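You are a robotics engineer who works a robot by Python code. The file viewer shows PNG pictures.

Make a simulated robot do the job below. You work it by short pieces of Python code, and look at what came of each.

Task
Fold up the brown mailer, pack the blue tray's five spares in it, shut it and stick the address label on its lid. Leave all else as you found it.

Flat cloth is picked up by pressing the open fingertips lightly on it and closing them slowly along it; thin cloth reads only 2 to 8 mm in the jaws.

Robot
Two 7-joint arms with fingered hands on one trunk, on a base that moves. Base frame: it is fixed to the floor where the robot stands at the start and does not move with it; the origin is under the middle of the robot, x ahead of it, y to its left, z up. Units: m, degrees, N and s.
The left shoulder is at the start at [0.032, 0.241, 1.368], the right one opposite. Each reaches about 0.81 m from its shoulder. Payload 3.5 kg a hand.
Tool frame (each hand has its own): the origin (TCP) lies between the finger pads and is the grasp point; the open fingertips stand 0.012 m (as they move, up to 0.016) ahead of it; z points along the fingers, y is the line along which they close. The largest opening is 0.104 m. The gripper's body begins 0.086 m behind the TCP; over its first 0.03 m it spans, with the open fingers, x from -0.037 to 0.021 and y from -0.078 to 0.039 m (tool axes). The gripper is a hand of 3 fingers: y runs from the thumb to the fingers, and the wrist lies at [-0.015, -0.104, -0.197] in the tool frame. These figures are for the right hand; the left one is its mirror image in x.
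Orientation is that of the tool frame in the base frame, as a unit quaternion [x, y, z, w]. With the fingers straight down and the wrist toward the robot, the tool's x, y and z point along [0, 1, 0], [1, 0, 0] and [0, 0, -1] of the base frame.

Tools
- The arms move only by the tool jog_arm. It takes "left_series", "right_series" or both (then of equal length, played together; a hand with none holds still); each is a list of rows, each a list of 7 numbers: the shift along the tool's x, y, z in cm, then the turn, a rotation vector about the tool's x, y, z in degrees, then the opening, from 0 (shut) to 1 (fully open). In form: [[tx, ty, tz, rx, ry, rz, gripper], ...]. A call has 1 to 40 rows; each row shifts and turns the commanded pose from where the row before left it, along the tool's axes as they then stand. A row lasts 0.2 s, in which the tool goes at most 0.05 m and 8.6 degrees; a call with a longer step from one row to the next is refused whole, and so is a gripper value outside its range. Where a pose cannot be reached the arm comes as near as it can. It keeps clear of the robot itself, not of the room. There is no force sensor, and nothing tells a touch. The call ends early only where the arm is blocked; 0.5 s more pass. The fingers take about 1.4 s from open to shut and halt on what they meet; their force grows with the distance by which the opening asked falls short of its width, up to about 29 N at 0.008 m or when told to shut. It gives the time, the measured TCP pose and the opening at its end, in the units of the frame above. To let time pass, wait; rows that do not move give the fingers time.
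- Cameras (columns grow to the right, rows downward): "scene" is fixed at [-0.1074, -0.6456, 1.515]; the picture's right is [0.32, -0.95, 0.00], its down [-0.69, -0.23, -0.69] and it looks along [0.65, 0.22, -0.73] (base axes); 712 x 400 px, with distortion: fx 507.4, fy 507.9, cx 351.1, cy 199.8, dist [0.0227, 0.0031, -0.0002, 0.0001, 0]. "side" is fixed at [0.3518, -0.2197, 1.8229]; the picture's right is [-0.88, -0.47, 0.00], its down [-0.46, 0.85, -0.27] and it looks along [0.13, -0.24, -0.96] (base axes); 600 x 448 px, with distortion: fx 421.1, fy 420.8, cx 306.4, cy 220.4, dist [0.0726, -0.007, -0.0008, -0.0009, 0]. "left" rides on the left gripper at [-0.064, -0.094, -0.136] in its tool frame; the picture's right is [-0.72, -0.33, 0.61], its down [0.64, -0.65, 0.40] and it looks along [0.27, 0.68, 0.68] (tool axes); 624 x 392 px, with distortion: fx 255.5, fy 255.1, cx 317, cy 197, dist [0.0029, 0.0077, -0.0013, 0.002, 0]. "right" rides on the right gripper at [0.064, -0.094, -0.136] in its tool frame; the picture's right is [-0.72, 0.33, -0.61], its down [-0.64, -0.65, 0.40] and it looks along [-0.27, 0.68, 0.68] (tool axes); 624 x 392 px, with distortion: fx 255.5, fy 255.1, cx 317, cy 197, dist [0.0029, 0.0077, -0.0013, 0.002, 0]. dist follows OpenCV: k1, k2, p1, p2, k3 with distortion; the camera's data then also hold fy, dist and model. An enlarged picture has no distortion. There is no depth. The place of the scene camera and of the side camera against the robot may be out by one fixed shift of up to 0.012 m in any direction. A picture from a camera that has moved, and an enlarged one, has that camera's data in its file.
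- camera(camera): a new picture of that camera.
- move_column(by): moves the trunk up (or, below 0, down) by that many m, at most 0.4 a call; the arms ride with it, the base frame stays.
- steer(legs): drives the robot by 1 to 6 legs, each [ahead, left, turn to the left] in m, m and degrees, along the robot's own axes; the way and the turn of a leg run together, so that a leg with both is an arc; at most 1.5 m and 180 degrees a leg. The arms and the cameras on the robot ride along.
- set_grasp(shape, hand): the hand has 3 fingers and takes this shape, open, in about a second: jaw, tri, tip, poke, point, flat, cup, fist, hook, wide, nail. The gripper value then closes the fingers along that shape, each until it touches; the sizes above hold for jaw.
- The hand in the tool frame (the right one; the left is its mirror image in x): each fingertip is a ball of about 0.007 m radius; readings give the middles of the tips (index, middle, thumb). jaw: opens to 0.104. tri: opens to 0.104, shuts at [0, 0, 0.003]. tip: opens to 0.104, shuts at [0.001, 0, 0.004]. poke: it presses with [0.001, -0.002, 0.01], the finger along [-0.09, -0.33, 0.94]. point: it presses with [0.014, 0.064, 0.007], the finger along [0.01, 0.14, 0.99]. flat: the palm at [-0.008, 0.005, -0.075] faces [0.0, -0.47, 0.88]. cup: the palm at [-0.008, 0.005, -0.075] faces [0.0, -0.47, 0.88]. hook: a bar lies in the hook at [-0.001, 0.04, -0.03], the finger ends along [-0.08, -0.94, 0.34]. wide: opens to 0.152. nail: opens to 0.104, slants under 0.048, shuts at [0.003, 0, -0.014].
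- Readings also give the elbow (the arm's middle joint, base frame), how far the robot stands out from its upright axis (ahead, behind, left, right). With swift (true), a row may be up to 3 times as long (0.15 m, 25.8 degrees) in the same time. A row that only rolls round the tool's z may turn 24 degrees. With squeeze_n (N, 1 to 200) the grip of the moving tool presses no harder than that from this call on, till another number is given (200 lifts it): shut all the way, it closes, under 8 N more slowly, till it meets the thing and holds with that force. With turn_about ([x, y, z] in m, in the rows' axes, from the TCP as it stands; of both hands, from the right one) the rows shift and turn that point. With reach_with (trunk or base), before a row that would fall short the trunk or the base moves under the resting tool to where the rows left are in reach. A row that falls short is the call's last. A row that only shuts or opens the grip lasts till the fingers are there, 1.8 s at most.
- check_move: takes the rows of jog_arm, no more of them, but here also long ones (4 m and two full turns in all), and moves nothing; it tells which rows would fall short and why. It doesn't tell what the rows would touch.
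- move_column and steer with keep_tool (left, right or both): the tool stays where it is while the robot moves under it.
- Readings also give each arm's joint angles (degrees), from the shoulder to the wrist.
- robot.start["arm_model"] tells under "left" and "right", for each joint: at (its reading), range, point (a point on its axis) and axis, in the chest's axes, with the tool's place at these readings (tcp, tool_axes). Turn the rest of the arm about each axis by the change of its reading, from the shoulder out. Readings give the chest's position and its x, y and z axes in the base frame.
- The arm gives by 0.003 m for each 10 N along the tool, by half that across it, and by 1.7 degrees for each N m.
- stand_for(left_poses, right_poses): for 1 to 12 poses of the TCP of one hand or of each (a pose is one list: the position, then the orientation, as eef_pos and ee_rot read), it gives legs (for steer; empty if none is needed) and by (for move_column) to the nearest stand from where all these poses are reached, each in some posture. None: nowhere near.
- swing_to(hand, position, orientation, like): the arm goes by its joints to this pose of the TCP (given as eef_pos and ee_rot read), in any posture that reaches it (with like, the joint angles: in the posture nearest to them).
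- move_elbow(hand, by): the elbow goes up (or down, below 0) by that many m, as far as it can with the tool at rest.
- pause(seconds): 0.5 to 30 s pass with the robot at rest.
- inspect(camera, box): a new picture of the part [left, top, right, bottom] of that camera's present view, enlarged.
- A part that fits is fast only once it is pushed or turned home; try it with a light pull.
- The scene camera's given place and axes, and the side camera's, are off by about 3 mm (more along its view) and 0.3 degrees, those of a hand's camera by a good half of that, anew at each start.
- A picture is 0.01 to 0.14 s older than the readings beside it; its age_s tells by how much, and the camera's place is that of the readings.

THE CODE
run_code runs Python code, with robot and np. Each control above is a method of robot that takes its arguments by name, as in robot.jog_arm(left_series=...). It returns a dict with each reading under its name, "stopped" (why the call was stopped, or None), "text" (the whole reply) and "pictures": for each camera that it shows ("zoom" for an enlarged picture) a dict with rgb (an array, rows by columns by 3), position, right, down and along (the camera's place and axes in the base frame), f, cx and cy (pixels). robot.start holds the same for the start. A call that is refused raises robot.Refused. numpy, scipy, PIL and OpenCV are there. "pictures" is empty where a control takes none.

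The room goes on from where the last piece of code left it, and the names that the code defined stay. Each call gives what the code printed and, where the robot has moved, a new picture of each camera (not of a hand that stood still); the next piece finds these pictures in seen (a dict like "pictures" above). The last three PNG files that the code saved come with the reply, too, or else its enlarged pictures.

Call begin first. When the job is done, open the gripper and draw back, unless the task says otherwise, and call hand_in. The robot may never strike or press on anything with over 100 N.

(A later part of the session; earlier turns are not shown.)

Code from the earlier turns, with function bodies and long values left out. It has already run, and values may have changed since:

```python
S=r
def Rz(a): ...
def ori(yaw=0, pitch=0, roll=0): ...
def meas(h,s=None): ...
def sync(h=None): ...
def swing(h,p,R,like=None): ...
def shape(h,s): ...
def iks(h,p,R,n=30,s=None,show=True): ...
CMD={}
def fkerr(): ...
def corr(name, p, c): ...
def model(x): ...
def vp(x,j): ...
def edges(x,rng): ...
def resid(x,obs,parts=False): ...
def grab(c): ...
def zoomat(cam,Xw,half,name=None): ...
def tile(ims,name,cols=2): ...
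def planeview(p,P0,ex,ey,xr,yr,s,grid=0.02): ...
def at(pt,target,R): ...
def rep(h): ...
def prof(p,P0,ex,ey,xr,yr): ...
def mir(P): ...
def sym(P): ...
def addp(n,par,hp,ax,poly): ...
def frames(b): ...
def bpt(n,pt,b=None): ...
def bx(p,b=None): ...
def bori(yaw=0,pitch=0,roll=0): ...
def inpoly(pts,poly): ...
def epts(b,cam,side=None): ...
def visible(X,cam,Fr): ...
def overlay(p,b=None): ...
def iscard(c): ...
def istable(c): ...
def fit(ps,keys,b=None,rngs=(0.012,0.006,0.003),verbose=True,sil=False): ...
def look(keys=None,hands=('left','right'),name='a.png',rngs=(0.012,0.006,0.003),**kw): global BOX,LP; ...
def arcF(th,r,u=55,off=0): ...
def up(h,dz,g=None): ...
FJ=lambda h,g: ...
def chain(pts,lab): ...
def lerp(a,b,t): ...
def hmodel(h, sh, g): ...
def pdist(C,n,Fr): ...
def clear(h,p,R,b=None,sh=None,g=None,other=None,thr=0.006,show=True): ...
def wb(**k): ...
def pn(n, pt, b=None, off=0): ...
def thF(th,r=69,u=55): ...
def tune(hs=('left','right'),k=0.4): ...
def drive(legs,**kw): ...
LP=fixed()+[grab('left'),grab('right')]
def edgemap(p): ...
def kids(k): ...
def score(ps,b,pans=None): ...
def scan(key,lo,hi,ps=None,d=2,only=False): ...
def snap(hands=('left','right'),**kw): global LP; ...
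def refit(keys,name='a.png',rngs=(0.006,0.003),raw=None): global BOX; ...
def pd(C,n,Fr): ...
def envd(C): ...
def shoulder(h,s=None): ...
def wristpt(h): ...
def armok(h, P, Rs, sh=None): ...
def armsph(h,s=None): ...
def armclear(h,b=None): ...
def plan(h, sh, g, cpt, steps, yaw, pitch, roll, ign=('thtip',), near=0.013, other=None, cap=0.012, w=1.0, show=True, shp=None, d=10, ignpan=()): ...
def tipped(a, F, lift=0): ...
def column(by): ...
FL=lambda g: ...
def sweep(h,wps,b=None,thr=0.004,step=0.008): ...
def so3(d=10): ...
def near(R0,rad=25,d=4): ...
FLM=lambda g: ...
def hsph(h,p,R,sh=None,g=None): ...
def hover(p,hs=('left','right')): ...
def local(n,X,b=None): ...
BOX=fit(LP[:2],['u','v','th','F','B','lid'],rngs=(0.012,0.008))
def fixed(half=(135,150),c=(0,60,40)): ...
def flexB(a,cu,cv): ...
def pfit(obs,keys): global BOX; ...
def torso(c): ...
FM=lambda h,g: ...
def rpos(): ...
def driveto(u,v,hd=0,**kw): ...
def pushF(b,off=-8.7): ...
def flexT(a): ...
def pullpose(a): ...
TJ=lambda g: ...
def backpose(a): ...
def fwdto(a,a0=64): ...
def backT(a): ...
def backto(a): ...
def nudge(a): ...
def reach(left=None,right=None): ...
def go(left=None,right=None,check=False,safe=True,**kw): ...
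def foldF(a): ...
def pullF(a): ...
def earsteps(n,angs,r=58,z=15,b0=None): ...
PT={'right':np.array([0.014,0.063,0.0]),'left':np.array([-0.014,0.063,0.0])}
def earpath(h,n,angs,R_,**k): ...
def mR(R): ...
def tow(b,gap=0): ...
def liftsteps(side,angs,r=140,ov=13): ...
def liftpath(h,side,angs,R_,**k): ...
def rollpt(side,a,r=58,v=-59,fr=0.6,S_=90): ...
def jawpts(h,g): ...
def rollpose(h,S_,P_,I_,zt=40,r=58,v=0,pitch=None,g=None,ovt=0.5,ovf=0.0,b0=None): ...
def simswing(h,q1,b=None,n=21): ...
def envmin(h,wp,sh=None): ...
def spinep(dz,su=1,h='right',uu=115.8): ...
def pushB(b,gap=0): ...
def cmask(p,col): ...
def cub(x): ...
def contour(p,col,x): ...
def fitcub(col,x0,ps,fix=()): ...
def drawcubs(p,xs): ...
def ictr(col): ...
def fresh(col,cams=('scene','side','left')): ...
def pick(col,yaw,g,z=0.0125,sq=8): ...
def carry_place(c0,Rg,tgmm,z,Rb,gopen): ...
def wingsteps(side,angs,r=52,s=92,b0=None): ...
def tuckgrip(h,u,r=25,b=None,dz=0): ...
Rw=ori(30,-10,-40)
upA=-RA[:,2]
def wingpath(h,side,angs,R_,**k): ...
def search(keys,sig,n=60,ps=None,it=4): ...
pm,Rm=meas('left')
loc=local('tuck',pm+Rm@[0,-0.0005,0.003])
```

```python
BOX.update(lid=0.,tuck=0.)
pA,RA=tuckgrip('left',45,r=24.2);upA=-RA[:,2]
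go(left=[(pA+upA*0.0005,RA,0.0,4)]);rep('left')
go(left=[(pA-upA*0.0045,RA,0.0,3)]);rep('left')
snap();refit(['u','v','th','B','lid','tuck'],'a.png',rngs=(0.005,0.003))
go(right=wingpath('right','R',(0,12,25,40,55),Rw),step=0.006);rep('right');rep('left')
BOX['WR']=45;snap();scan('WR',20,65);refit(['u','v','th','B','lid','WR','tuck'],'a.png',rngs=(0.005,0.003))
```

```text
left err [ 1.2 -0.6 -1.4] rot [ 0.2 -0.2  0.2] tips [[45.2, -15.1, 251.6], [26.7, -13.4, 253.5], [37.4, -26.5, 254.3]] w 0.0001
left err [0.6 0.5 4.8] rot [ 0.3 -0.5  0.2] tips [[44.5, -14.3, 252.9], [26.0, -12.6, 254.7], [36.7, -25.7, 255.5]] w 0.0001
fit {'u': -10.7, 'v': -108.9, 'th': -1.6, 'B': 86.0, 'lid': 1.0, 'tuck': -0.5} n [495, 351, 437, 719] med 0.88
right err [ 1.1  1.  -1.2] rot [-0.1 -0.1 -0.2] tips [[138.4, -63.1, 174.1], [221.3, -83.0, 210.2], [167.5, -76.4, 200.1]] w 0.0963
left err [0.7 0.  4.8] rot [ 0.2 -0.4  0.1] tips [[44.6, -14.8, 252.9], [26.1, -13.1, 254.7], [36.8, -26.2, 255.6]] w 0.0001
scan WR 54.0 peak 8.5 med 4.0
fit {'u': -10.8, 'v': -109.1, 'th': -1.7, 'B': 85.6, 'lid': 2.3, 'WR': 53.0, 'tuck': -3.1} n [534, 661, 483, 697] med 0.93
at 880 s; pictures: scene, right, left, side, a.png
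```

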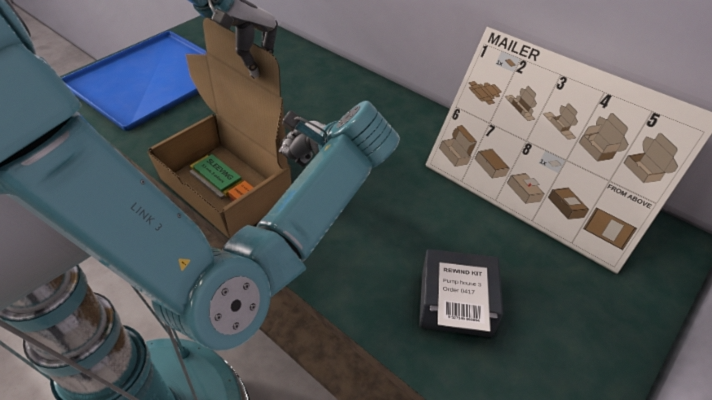

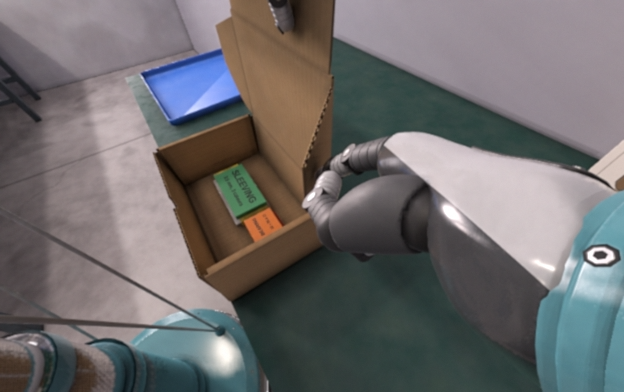

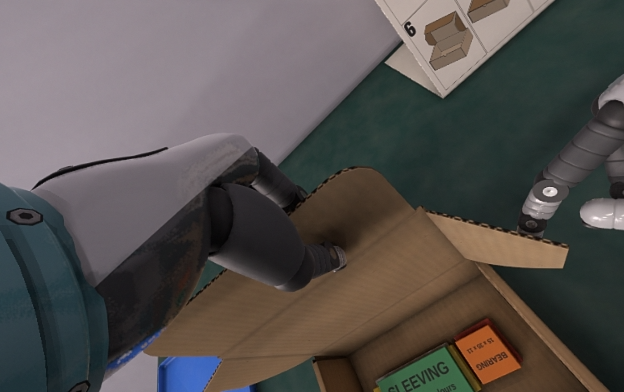

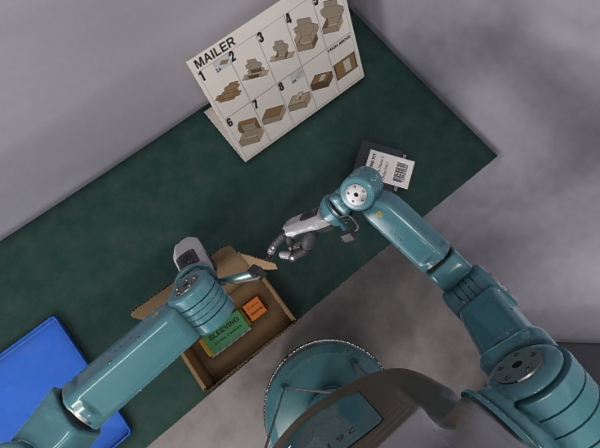

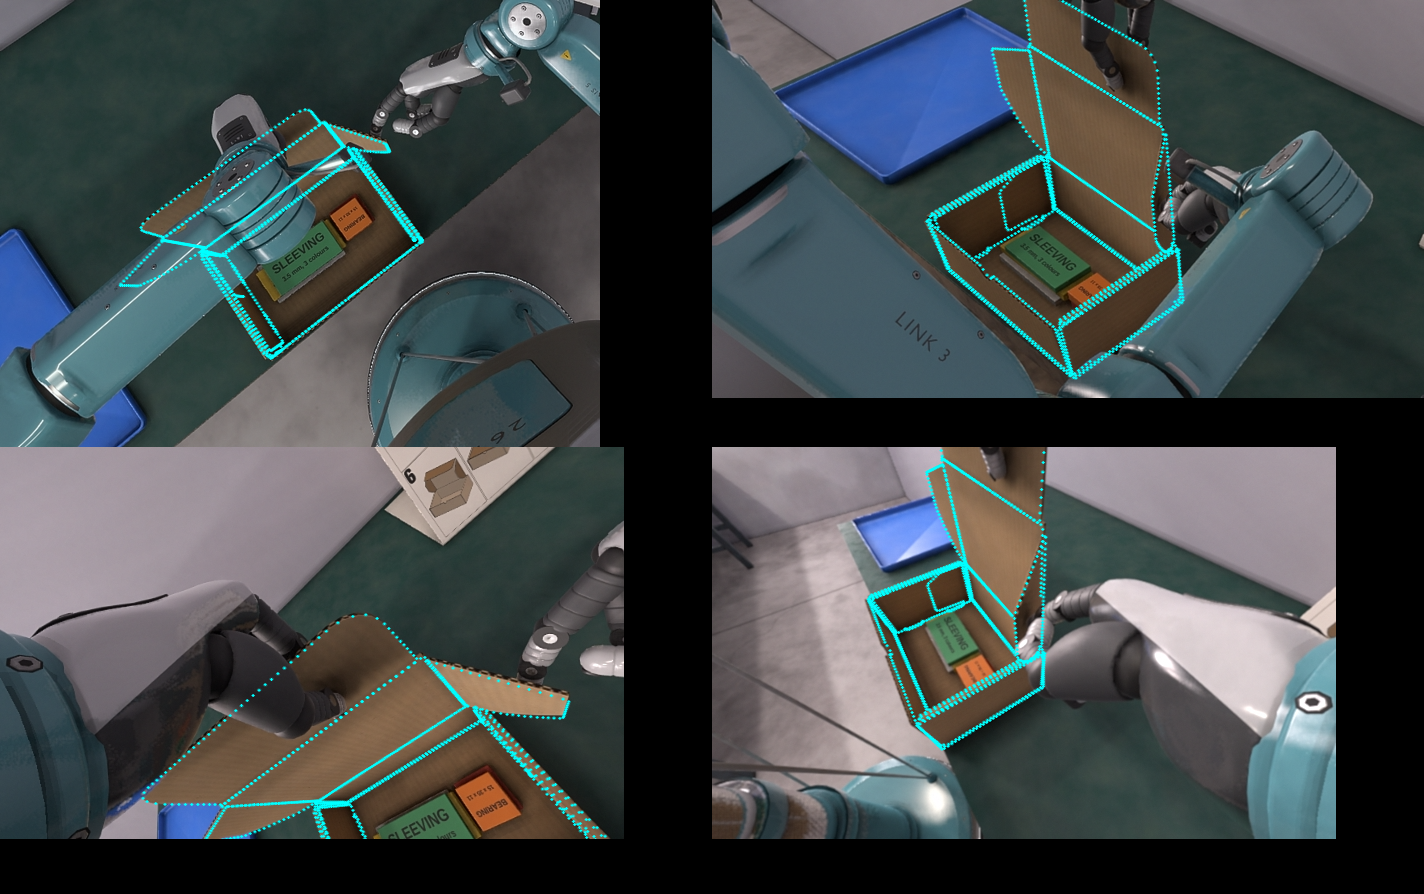

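```python
go(right=wingpath('right','R',(65,78,90,103),Rw),step=0.006);rep('right');rep('left')
BOX['WR']=100;snap();scan('WR',85,115);refit(['u','v','th','B','lid','WR','tuck'],'a.png',rngs=(0.005,0.003))
go(right=wingpath('right','R',(90,78,65,52,42),Rw),step=0.008)
snap();scan('WR',40,80);refit(['u','v','th','B','lid','WR','tuck'],'b.png',rngs=(0.005,0.003))
```

```text
right err [ 2.4 -1.4 -0.9] rot [-0.1 -0.1 -0.2] tips [[99.3, -81.5, 174.0], [182.0, -100.5, 210.5], [128.3, -93.9, 200.4]] w 0.0963
left err [0.8 0.3 4.8] rot [ 0.2 -0.4  0.2] tips [[44.7, -14.6, 252.9], [28.9, -13.3, 253.7], [36.9, -25.9, 255.6]] w 0.0001
scan WR 105.0 peak 7.3 med 5.4
fit {'u': -11.0, 'v': -109.5, 'th': -1.7, 'B': 85.4, 'lid': 2.2, 'WR': 102.3, 'tuck': -2.9} n [502, 516, 437, 611] med 0.95
scan WR 64.0 peak 9.1 med 4.9
fit {'u': -10.7, 'v': -109.5, 'th': -1.7, 'B': 85.6, 'lid': 2.0, 'WR': 64.5, 'tuck': -3.4} n [511, 678, 449, 696] med 0.96
at 884 s; pictures: scene, right, side, a.png, b.png
```

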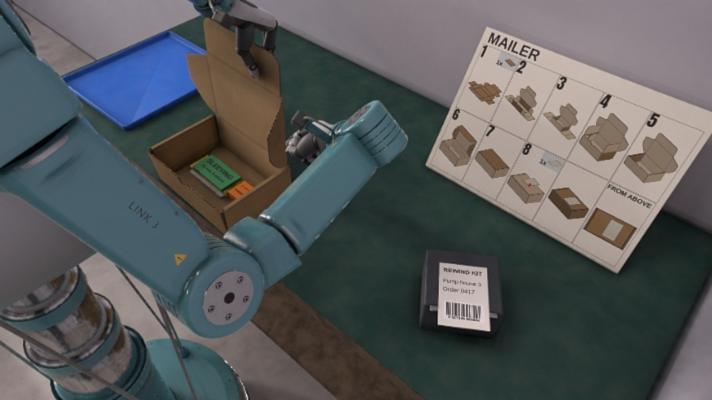

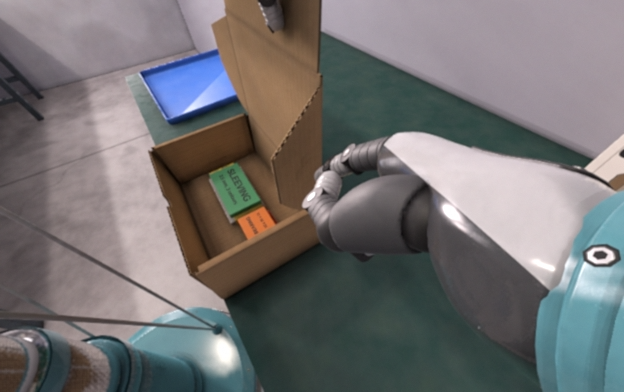

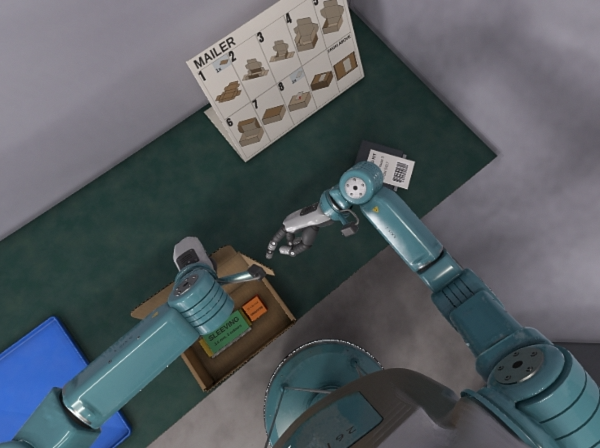

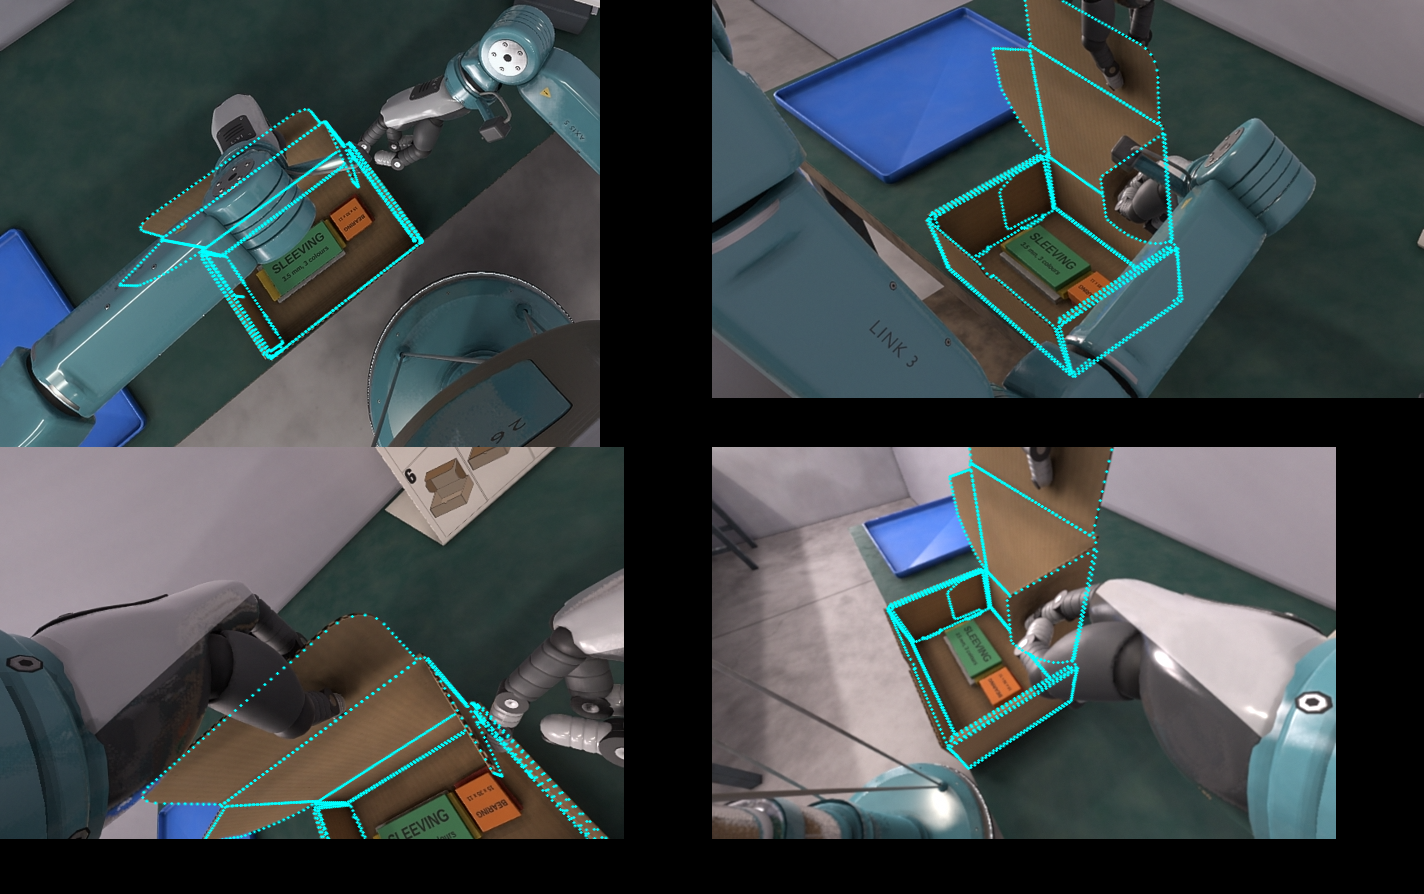

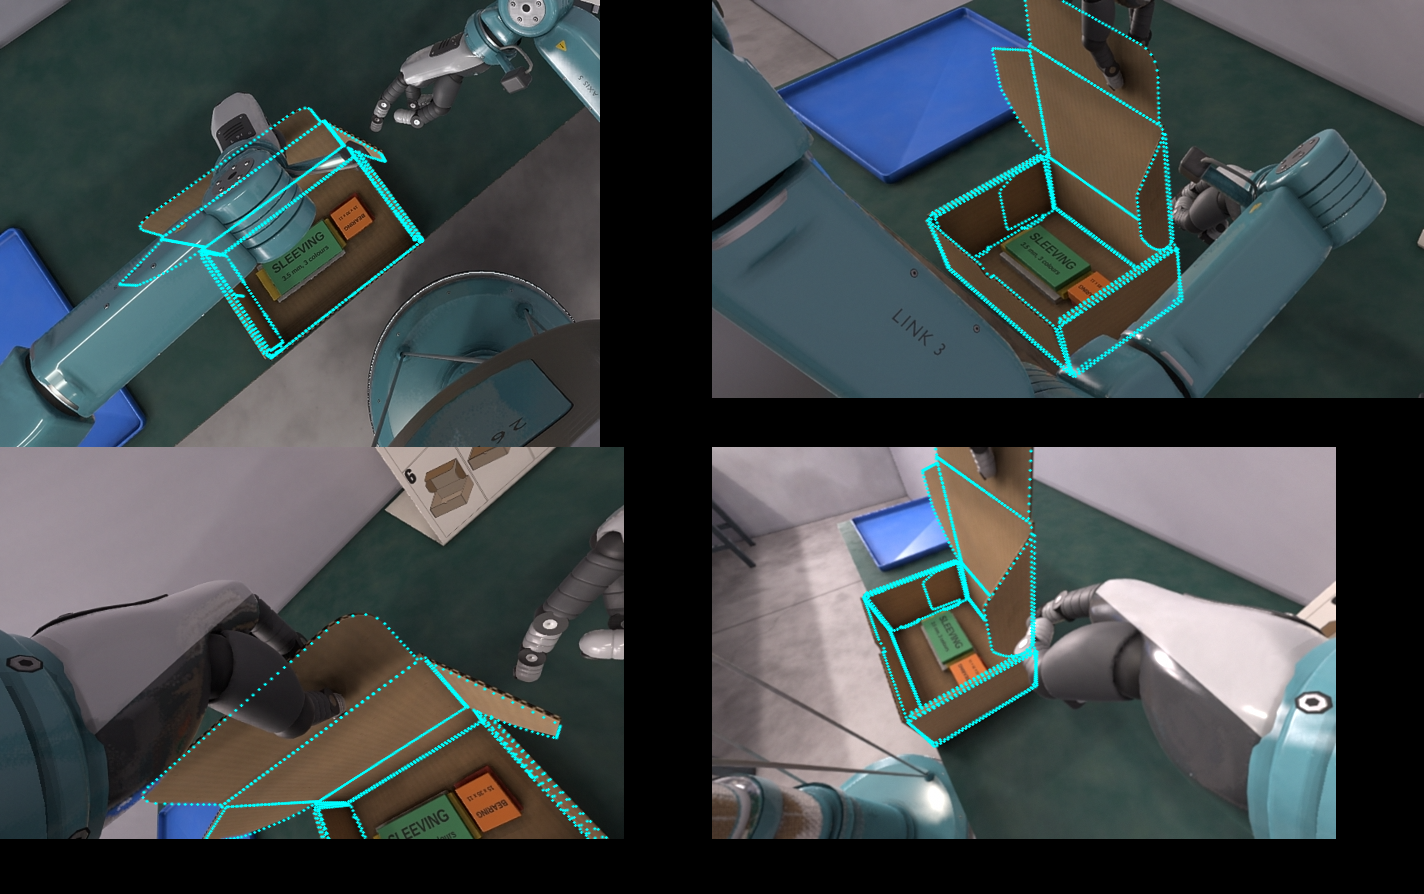

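```python
go(left=[(CMD['left'][0]+upA*0.004,None,0.0,2),(None,None,0.4,4)],right=[(CMD['right'][0]+[0.06,-0.03,0.03],None,1)])
wl=[(CMD['left'][0]+upA*0.085,None,0.4),(np.array([-0.12,-0.06,0.35]),ori(-10,0,10),0.4),(np.array([-0.30,-0.13,0.24]),mR(Rw),0.4)]
sweep('left',wl,thr=0.015)
go(left=wl,step=0.025)
shape('left','point');shape('right','jaw')
snap();refit(['u','v','th','B','lid','WR','WL','tuck'],'a.png',rngs=(0.005,0.003))
RwL=Rz(BOX['th'])@mR(Rz(-BOX['th'])@Rw)
pA,RA=tuckgrip('right',-45);upA=-RA[:,2]
wr=[(np.array([0.17,-0.11,0.33]),ori(15,0,-10),0.4),(np.array([-0.02,-0.07,0.35]),RA,0.4),(pA+upA*0.085,RA,0.4),(pA,RA,0.4)]
st0=wingsteps('L',(-10,))[0][1]
wl=[(at(PT['left'],[-0.26,0.02,0.19],RwL),RwL,1),(at(PT['left'],st0+[-0.010,0.008,0.0],RwL),RwL,1)]
sweep('left',wl,thr=0.015);sweep('right',wr,thr=0.015)
go(left=wl,right=wr,check=True,step=0.045,astep=8.4)
```

```text
sweep {('tuck', 'th'): (15.0, [37, -15, 264])}
fit {'u': -10.7, 'v': -110.1, 'th': -1.6, 'B': 85.8, 'lid': 1.9, 'WR': 64.6, 'WL': 2.3, 'tuck': -3.9} n [796, 767, 787, 767] med 1.05
sweep {('WL', 'th'): (13.0, [-226, -36, 171])}
sweep {}
['right hand would fall short: row 3, 4, 5, 6, 7, 8, 9, 10, 11 (row 3: joint 6, 7 at its end (1 is at the shoulder); short by 0.044 m and 10.0 degrees; another posture of the arm reaches the last pose; with reach_with the robot looks for a place from which the rows are in reach)']
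at 893 s; pictures: scene, right, left, side, a.png
```

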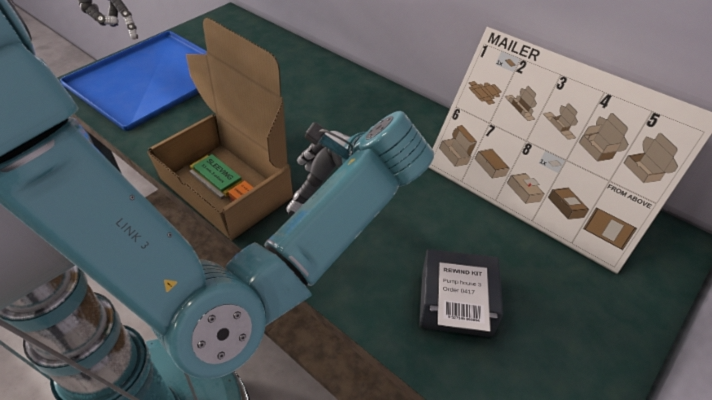

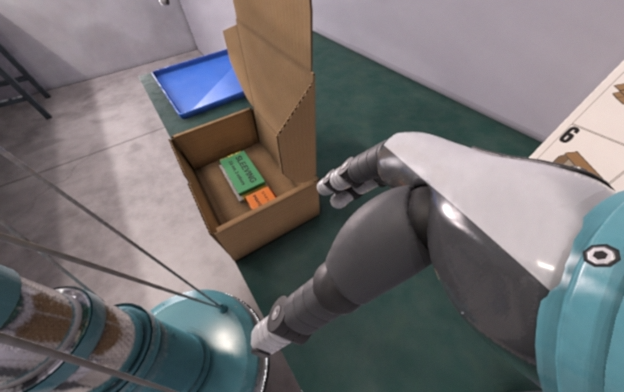

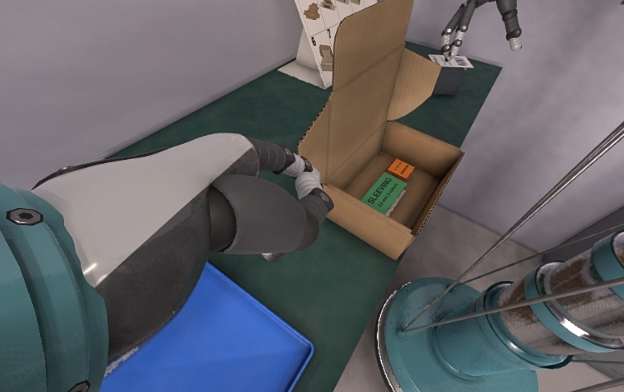

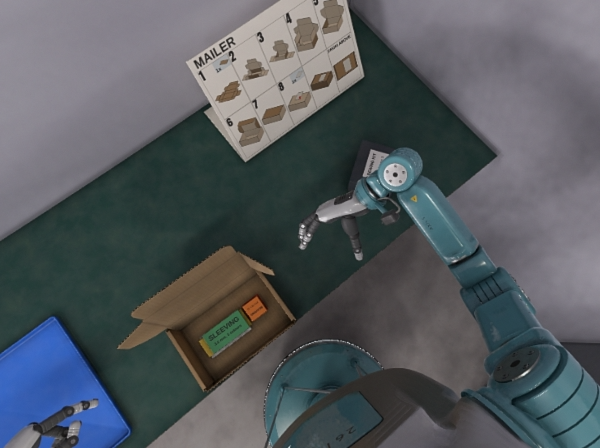

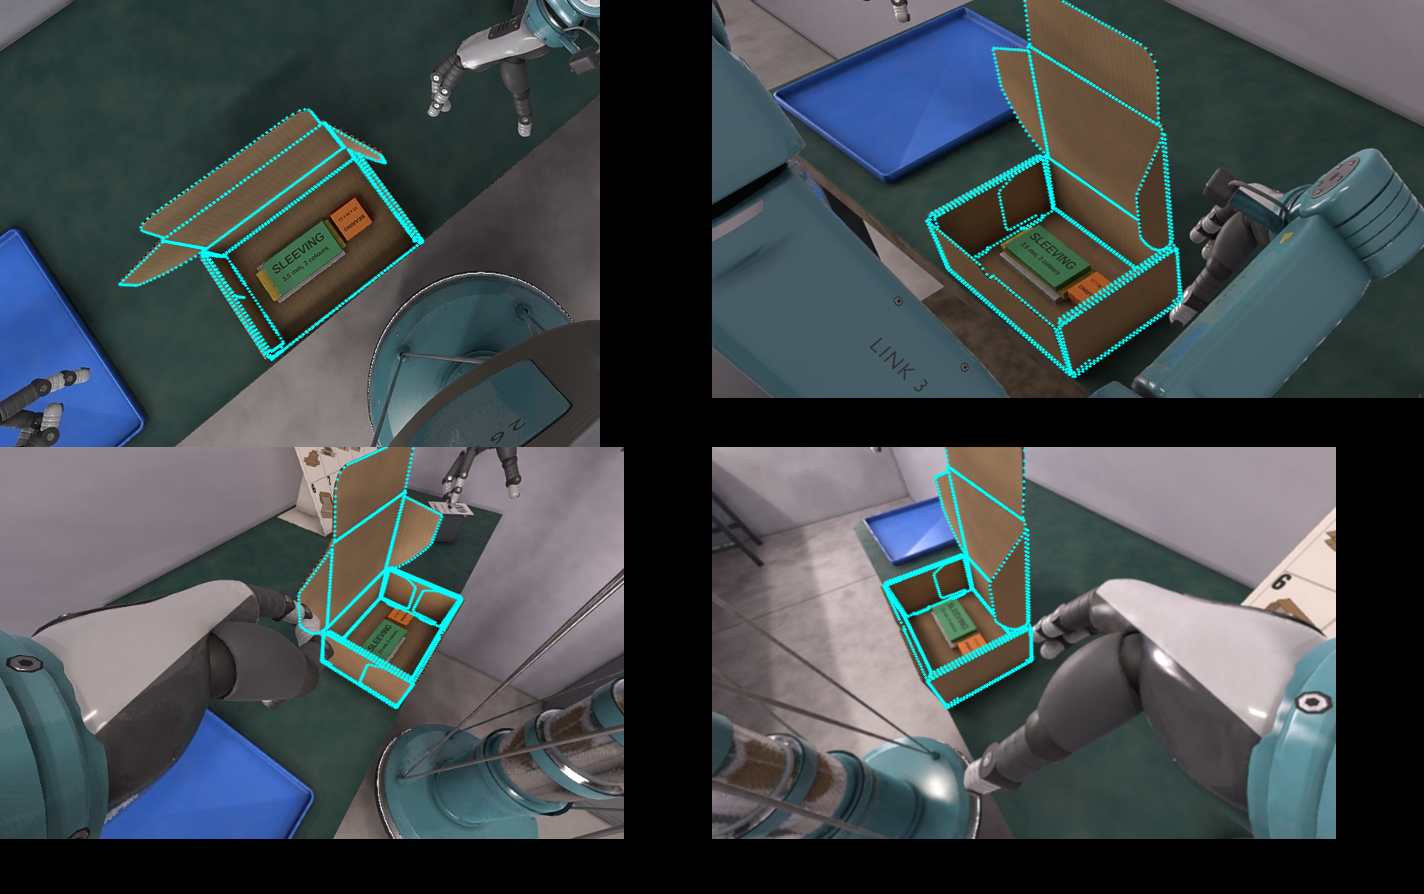

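```python
print(S['right_joint angles'],S['left_joint angles'])
go(right=[(np.array([0.28,-0.14,0.24]),ori(25,5,-25),0.4)],step=0.02)
print(S['right_joint angles'])
pT=np.array([0.25,-0.12,0.31]);RT=ori(10,0,0)
r=iks('right',pT,RT)
r2=iks('right',pA,RA)
for m,q,e in r[:3]: simswing('right',q)
```

```text
[7.5, 26.8, 5.0, 98.3, -106.4, 94.6, 167.4] [57.6, 76.3, -83.2, 91.9, 135.1, -53.8, -33.0]
[-9.3, 24.5, 20.0, 122.5, -113.7, 83.4, 168.6]
  none
  margin 24 [  75    1  -90   85 -138   86  -93] elbow [ 233 -155  483]
  margin 24 [  78    1  -94   85 -135   84  -90] elbow [ 233 -151  499]
  margin 23 [ 66   0 -80  85  32 -92  80] elbow [ 229 -171  445]
  margin 16 [ 48  -7 -58  85   9 -99  60] elbow [ 197 -220  379]
  margin 14 [ 105   -9 -126   85 -108   57  -73] elbow [ 186 -152  621]
at 894 s; pictures: scene, right, side
```

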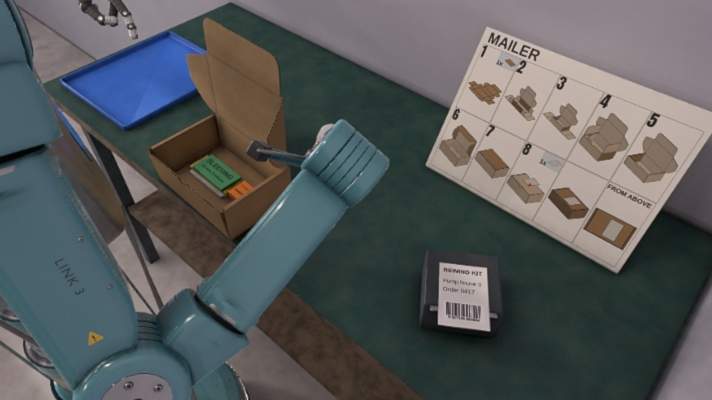

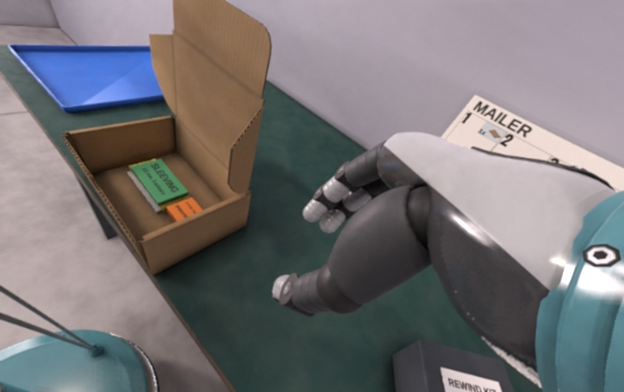

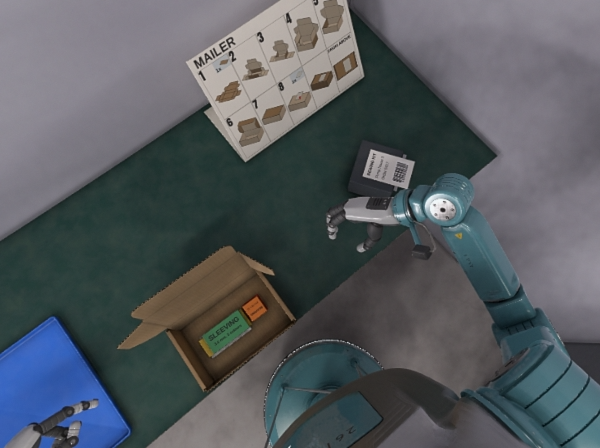

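```python
q=np.array(S['right_joint angles']);q1=q.copy();q1[4]+=180;q1[5]*=-1;q1[6]-=180;print(q1)
simswing('right',q1)
pT=np.array([0.28,-0.10,0.24]);RT=ori(25,10,-15)
r=iks('right',pT,RT)
for m,q,e in r[:3]: simswing('right',q)
```

```text
[ -9.3  24.5  20.  122.5  66.3 -83.4 -11.4]
box 131 env 155 range [ 0.24 -0.14  0.24] [0.44 0.01 0.49]
  margin 21 [  22   80  -51  123 -126   22 -147] elbow [ 551 -403  513]
  margin 21 [ 67  82 -99 123  43 -16  48] elbow [ 552 -385  541]
  margin 21 [ 23  81 -52 123  54 -21  33] elbow [ 551 -402  515]
  margin 21 [ 16  79 -44 123  55 -23  30] elbow [ 550 -407  507]
  margin 21 [ -2  73 -21 123  61 -30  20] elbow [ 541 -426  473]
box 110 env 166 range [ 0.21 -0.14  0.24] [ 0.29 -0.01  0.31]
box 75 env 180 range [ 0.07 -0.15  0.24] [ 0.28 -0.06  0.44]
box 107 env 180 range [ 0.14 -0.14  0.24] [ 0.28 -0.04  0.45]
at 894 s; pictures: none, as the robot has not moved
```

```python
q1=r[3][1];simswing('right',q1)
swing('right',pT,RT,like=q1.tolist());print(S['right_joint angles'])
driveto(-0.025,-0.478,0,keep_tool='left');sync('right');sync('left')
wr=[(np.array([0.22,-0.07,0.345]),ori(10,5,-10),0.4),(np.array([0.06,-0.05,0.35]),RA,0.4),(pA+upA*0.085,RA,0.4),(pA,RA,0.4)]
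sweep('left',wl,thr=0.015);sweep('right',wr,thr=0.015)
go(left=wl,right=wr,check=True,step=0.045,astep=8.4)
```

```text
box 118 env 180 range [ 0.15 -0.14  0.24] [ 0.28 -0.03  0.45]
[15.8, 79.6, -43.9, 123.2, 55.5, -22.5, 30.3]
base [ -24. -473.] -0.3239469911623196
sweep {('WL', 'th'): (13.0, [-226, -36, 171])}
sweep {}
['every row is in reach']
at 900 s; pictures: scene, right, side
```

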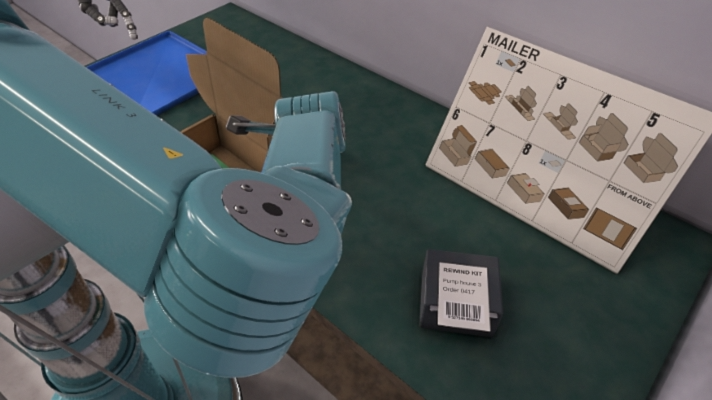

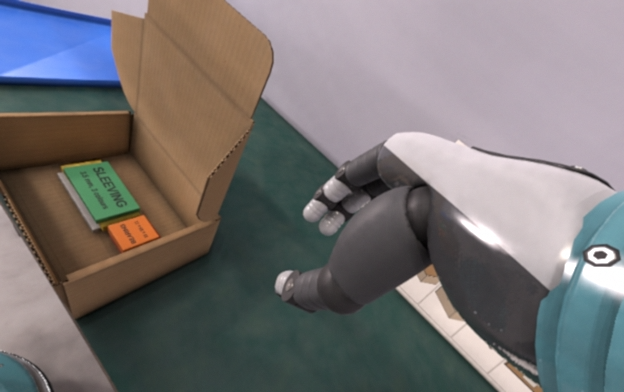

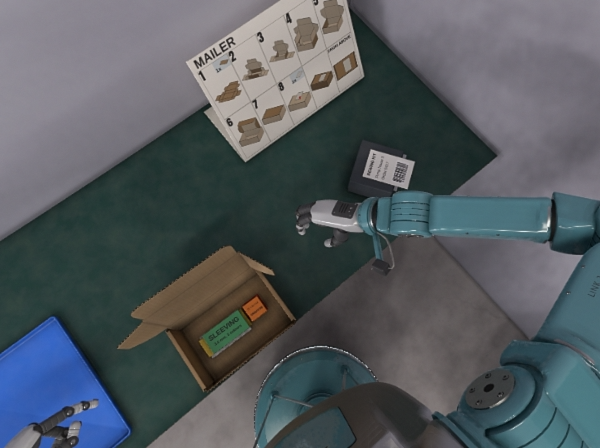

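```python
go(left=wl[:1],right=wr[:3],step=0.025);tune('right')
go(left=wl[1:],right=wr[3:],step=0.012);tune('left');tune('right');rep('left');rep('right')
go(right=[(None,None,0.0,1)],squeeze_n=29);rep('right')
go(right=[(CMD['right'][0]-upA*0.005,None,0.0,3)]);rep('right')
snap();refit(['u','v','th','B','lid','tuck'],'a.png',rngs=(0.005,0.003))
go(left=wingpath('left','L',(-3,5,15,25,40,55),RwL),step=0.006);rep('right');rep('left')
BOX['WL']=45;snap();scan('WL',20,65);refit(['u','v','th','B','lid','WL','tuck'],'a.png',rngs=(0.005,0.003))
```

```text
left err [ 0.  -0.6 -1.1] rot [ 0.1 -0.1  0.1] tips [[-177.1, 4.7, 170.3], [-262.1, -10.6, 207.1], [-206.4, -7.1, 196.8]] w 0.096
right err [-1.   0.8 -0.4] rot [-0.1  0.   0.1] tips [[-60.5, 11.8, 249.7], [-42.8, 11.8, 250.7], [-56.0, -44.8, 257.3]] w 0.0433
right err [-0.9  0.8 -0.9] rot [ 0.  -0.   0.1] tips [[-60.0, -11.0, 252.5], [-43.9, -10.9, 252.8], [-54.9, -23.1, 255.4]] w 0.0003
right err [-0.7  1.6  4.5] rot [0.6 0.1 0.2] tips [[-59.9, -10.8, 253.0], [-44.6, -10.6, 253.2], [-54.8, -22.9, 255.8]] w 0.0
fit {'u': -11.3, 'v': -109.8, 'th': -1.7, 'B': 86.0, 'lid': 1.6, 'tuck': -2.6} n [392, 800, 785, 458] med 1.12
right err [-0.8  1.1  4.5] rot [0.4 0.1 0.2] tips [[-60.0, -11.3, 253.0], [-44.7, -11.1, 253.2], [-54.9, -23.4, 255.9]] w 0.0
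left err [-0.1 -0.4  0.9] rot [-0.   0.3  0.1] tips [[-159.7, -60.3, 174.9], [-241.2, -73.2, 212.4], [-185.5, -69.8, 201.6]] w 0.096
scan WL 56.0 peak 4.6 med 2.1
fit {'u': -11.3, 'v': -109.8, 'th': -1.9, 'B': 85.6, 'lid': 2.6, 'WL': 56.2, 'tuck': -3.7} n [371, 838, 735, 460] med 1.05
at 913 s; pictures: scene, right, left, side, a.png
```

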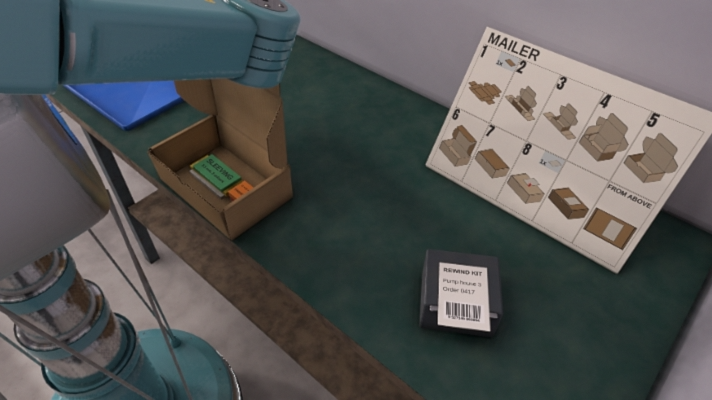

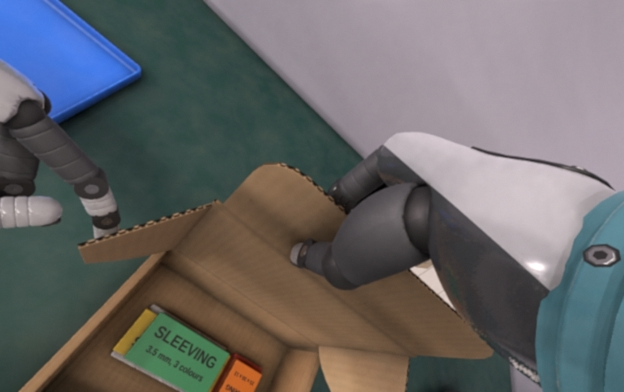

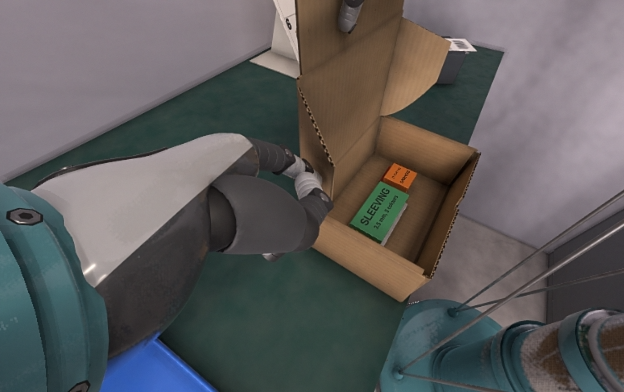

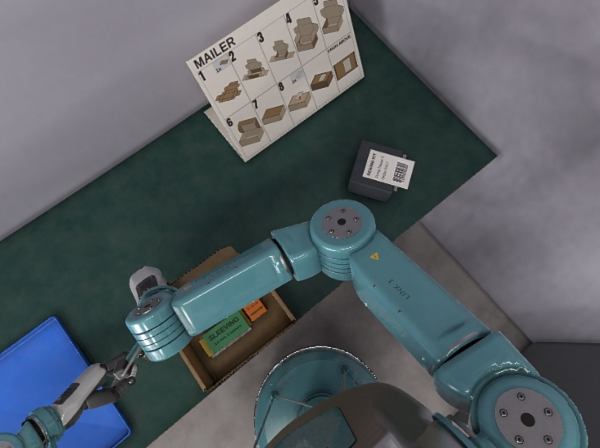

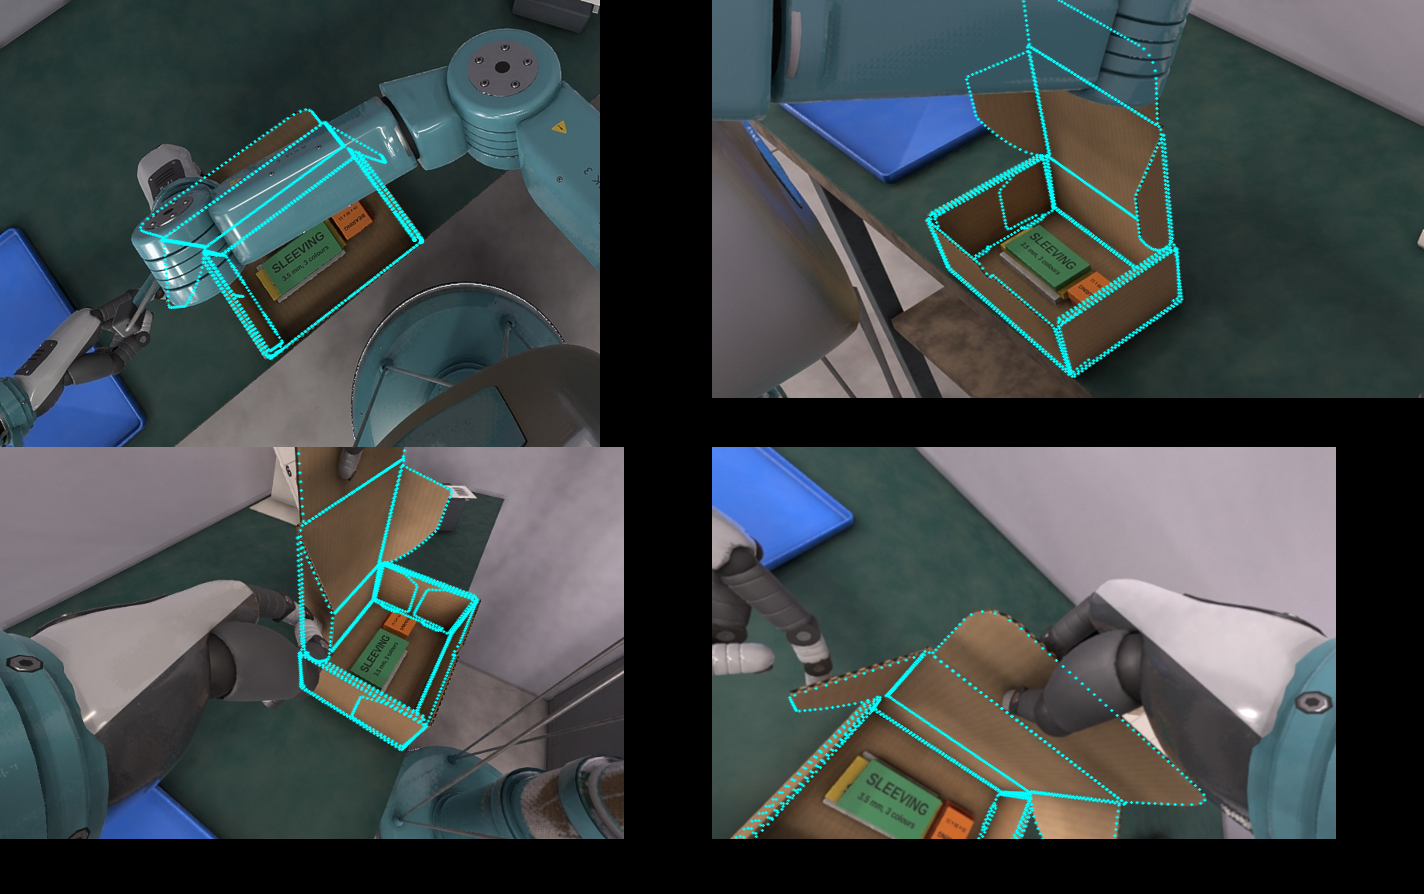

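```python
go(left=wingpath('left','L',(65,78,90,102),RwL),step=0.006);rep('right');rep('left')
BOX['WL']=100;snap();scan('WL',85,115)
go(left=wingpath('left','L',(90,78,65,52,42),RwL),step=0.008)
go(right=[(CMD['right'][0]+upA*0.0045,None,0.0,2),(None,None,0.4,4)],left=[(CMD['left'][0]+[-0.05,-0.04,0.01],None,1)])
go(right=[(CMD['right'][0]+upA*0.085,None,0.4)],step=0.02)
snap();scan('WL',40,80);refit(['u','v','th','B','lid','WL','WR','tuck','F'],'b.png',rngs=(0.005,0.003))
```

```text
right err [-0.6  1.6  4.4] rot [0.4 0.1 0.1] tips [[-60.4, -11.7, 252.6], [-47.4, -12.4, 253.0], [-54.7, -22.9, 255.8]] w 0.0003
left err [-1.6 -2.2 -0.8] rot [-0.2  0.4  0. ] tips [[-119.7, -74.4, 173.2], [-203.8, -91.0, 210.8], [-148.2, -87.6, 200.0]] w 0.0
scan WL 101.0 peak 5.4 med 3.7
scan WL 64.0 peak 6.1 med 4.5
fit {'u': -11.4, 'v': -109.4, 'th': -1.8, 'B': 85.7, 'lid': 2.0, 'WL': 65.3, 'WR': 64.7, 'tuck': -2.3, 'F': 87.4} n [509, 864, 764, 449] med 1.11
at 920 s; pictures: scene, right, left, side, b.png
```

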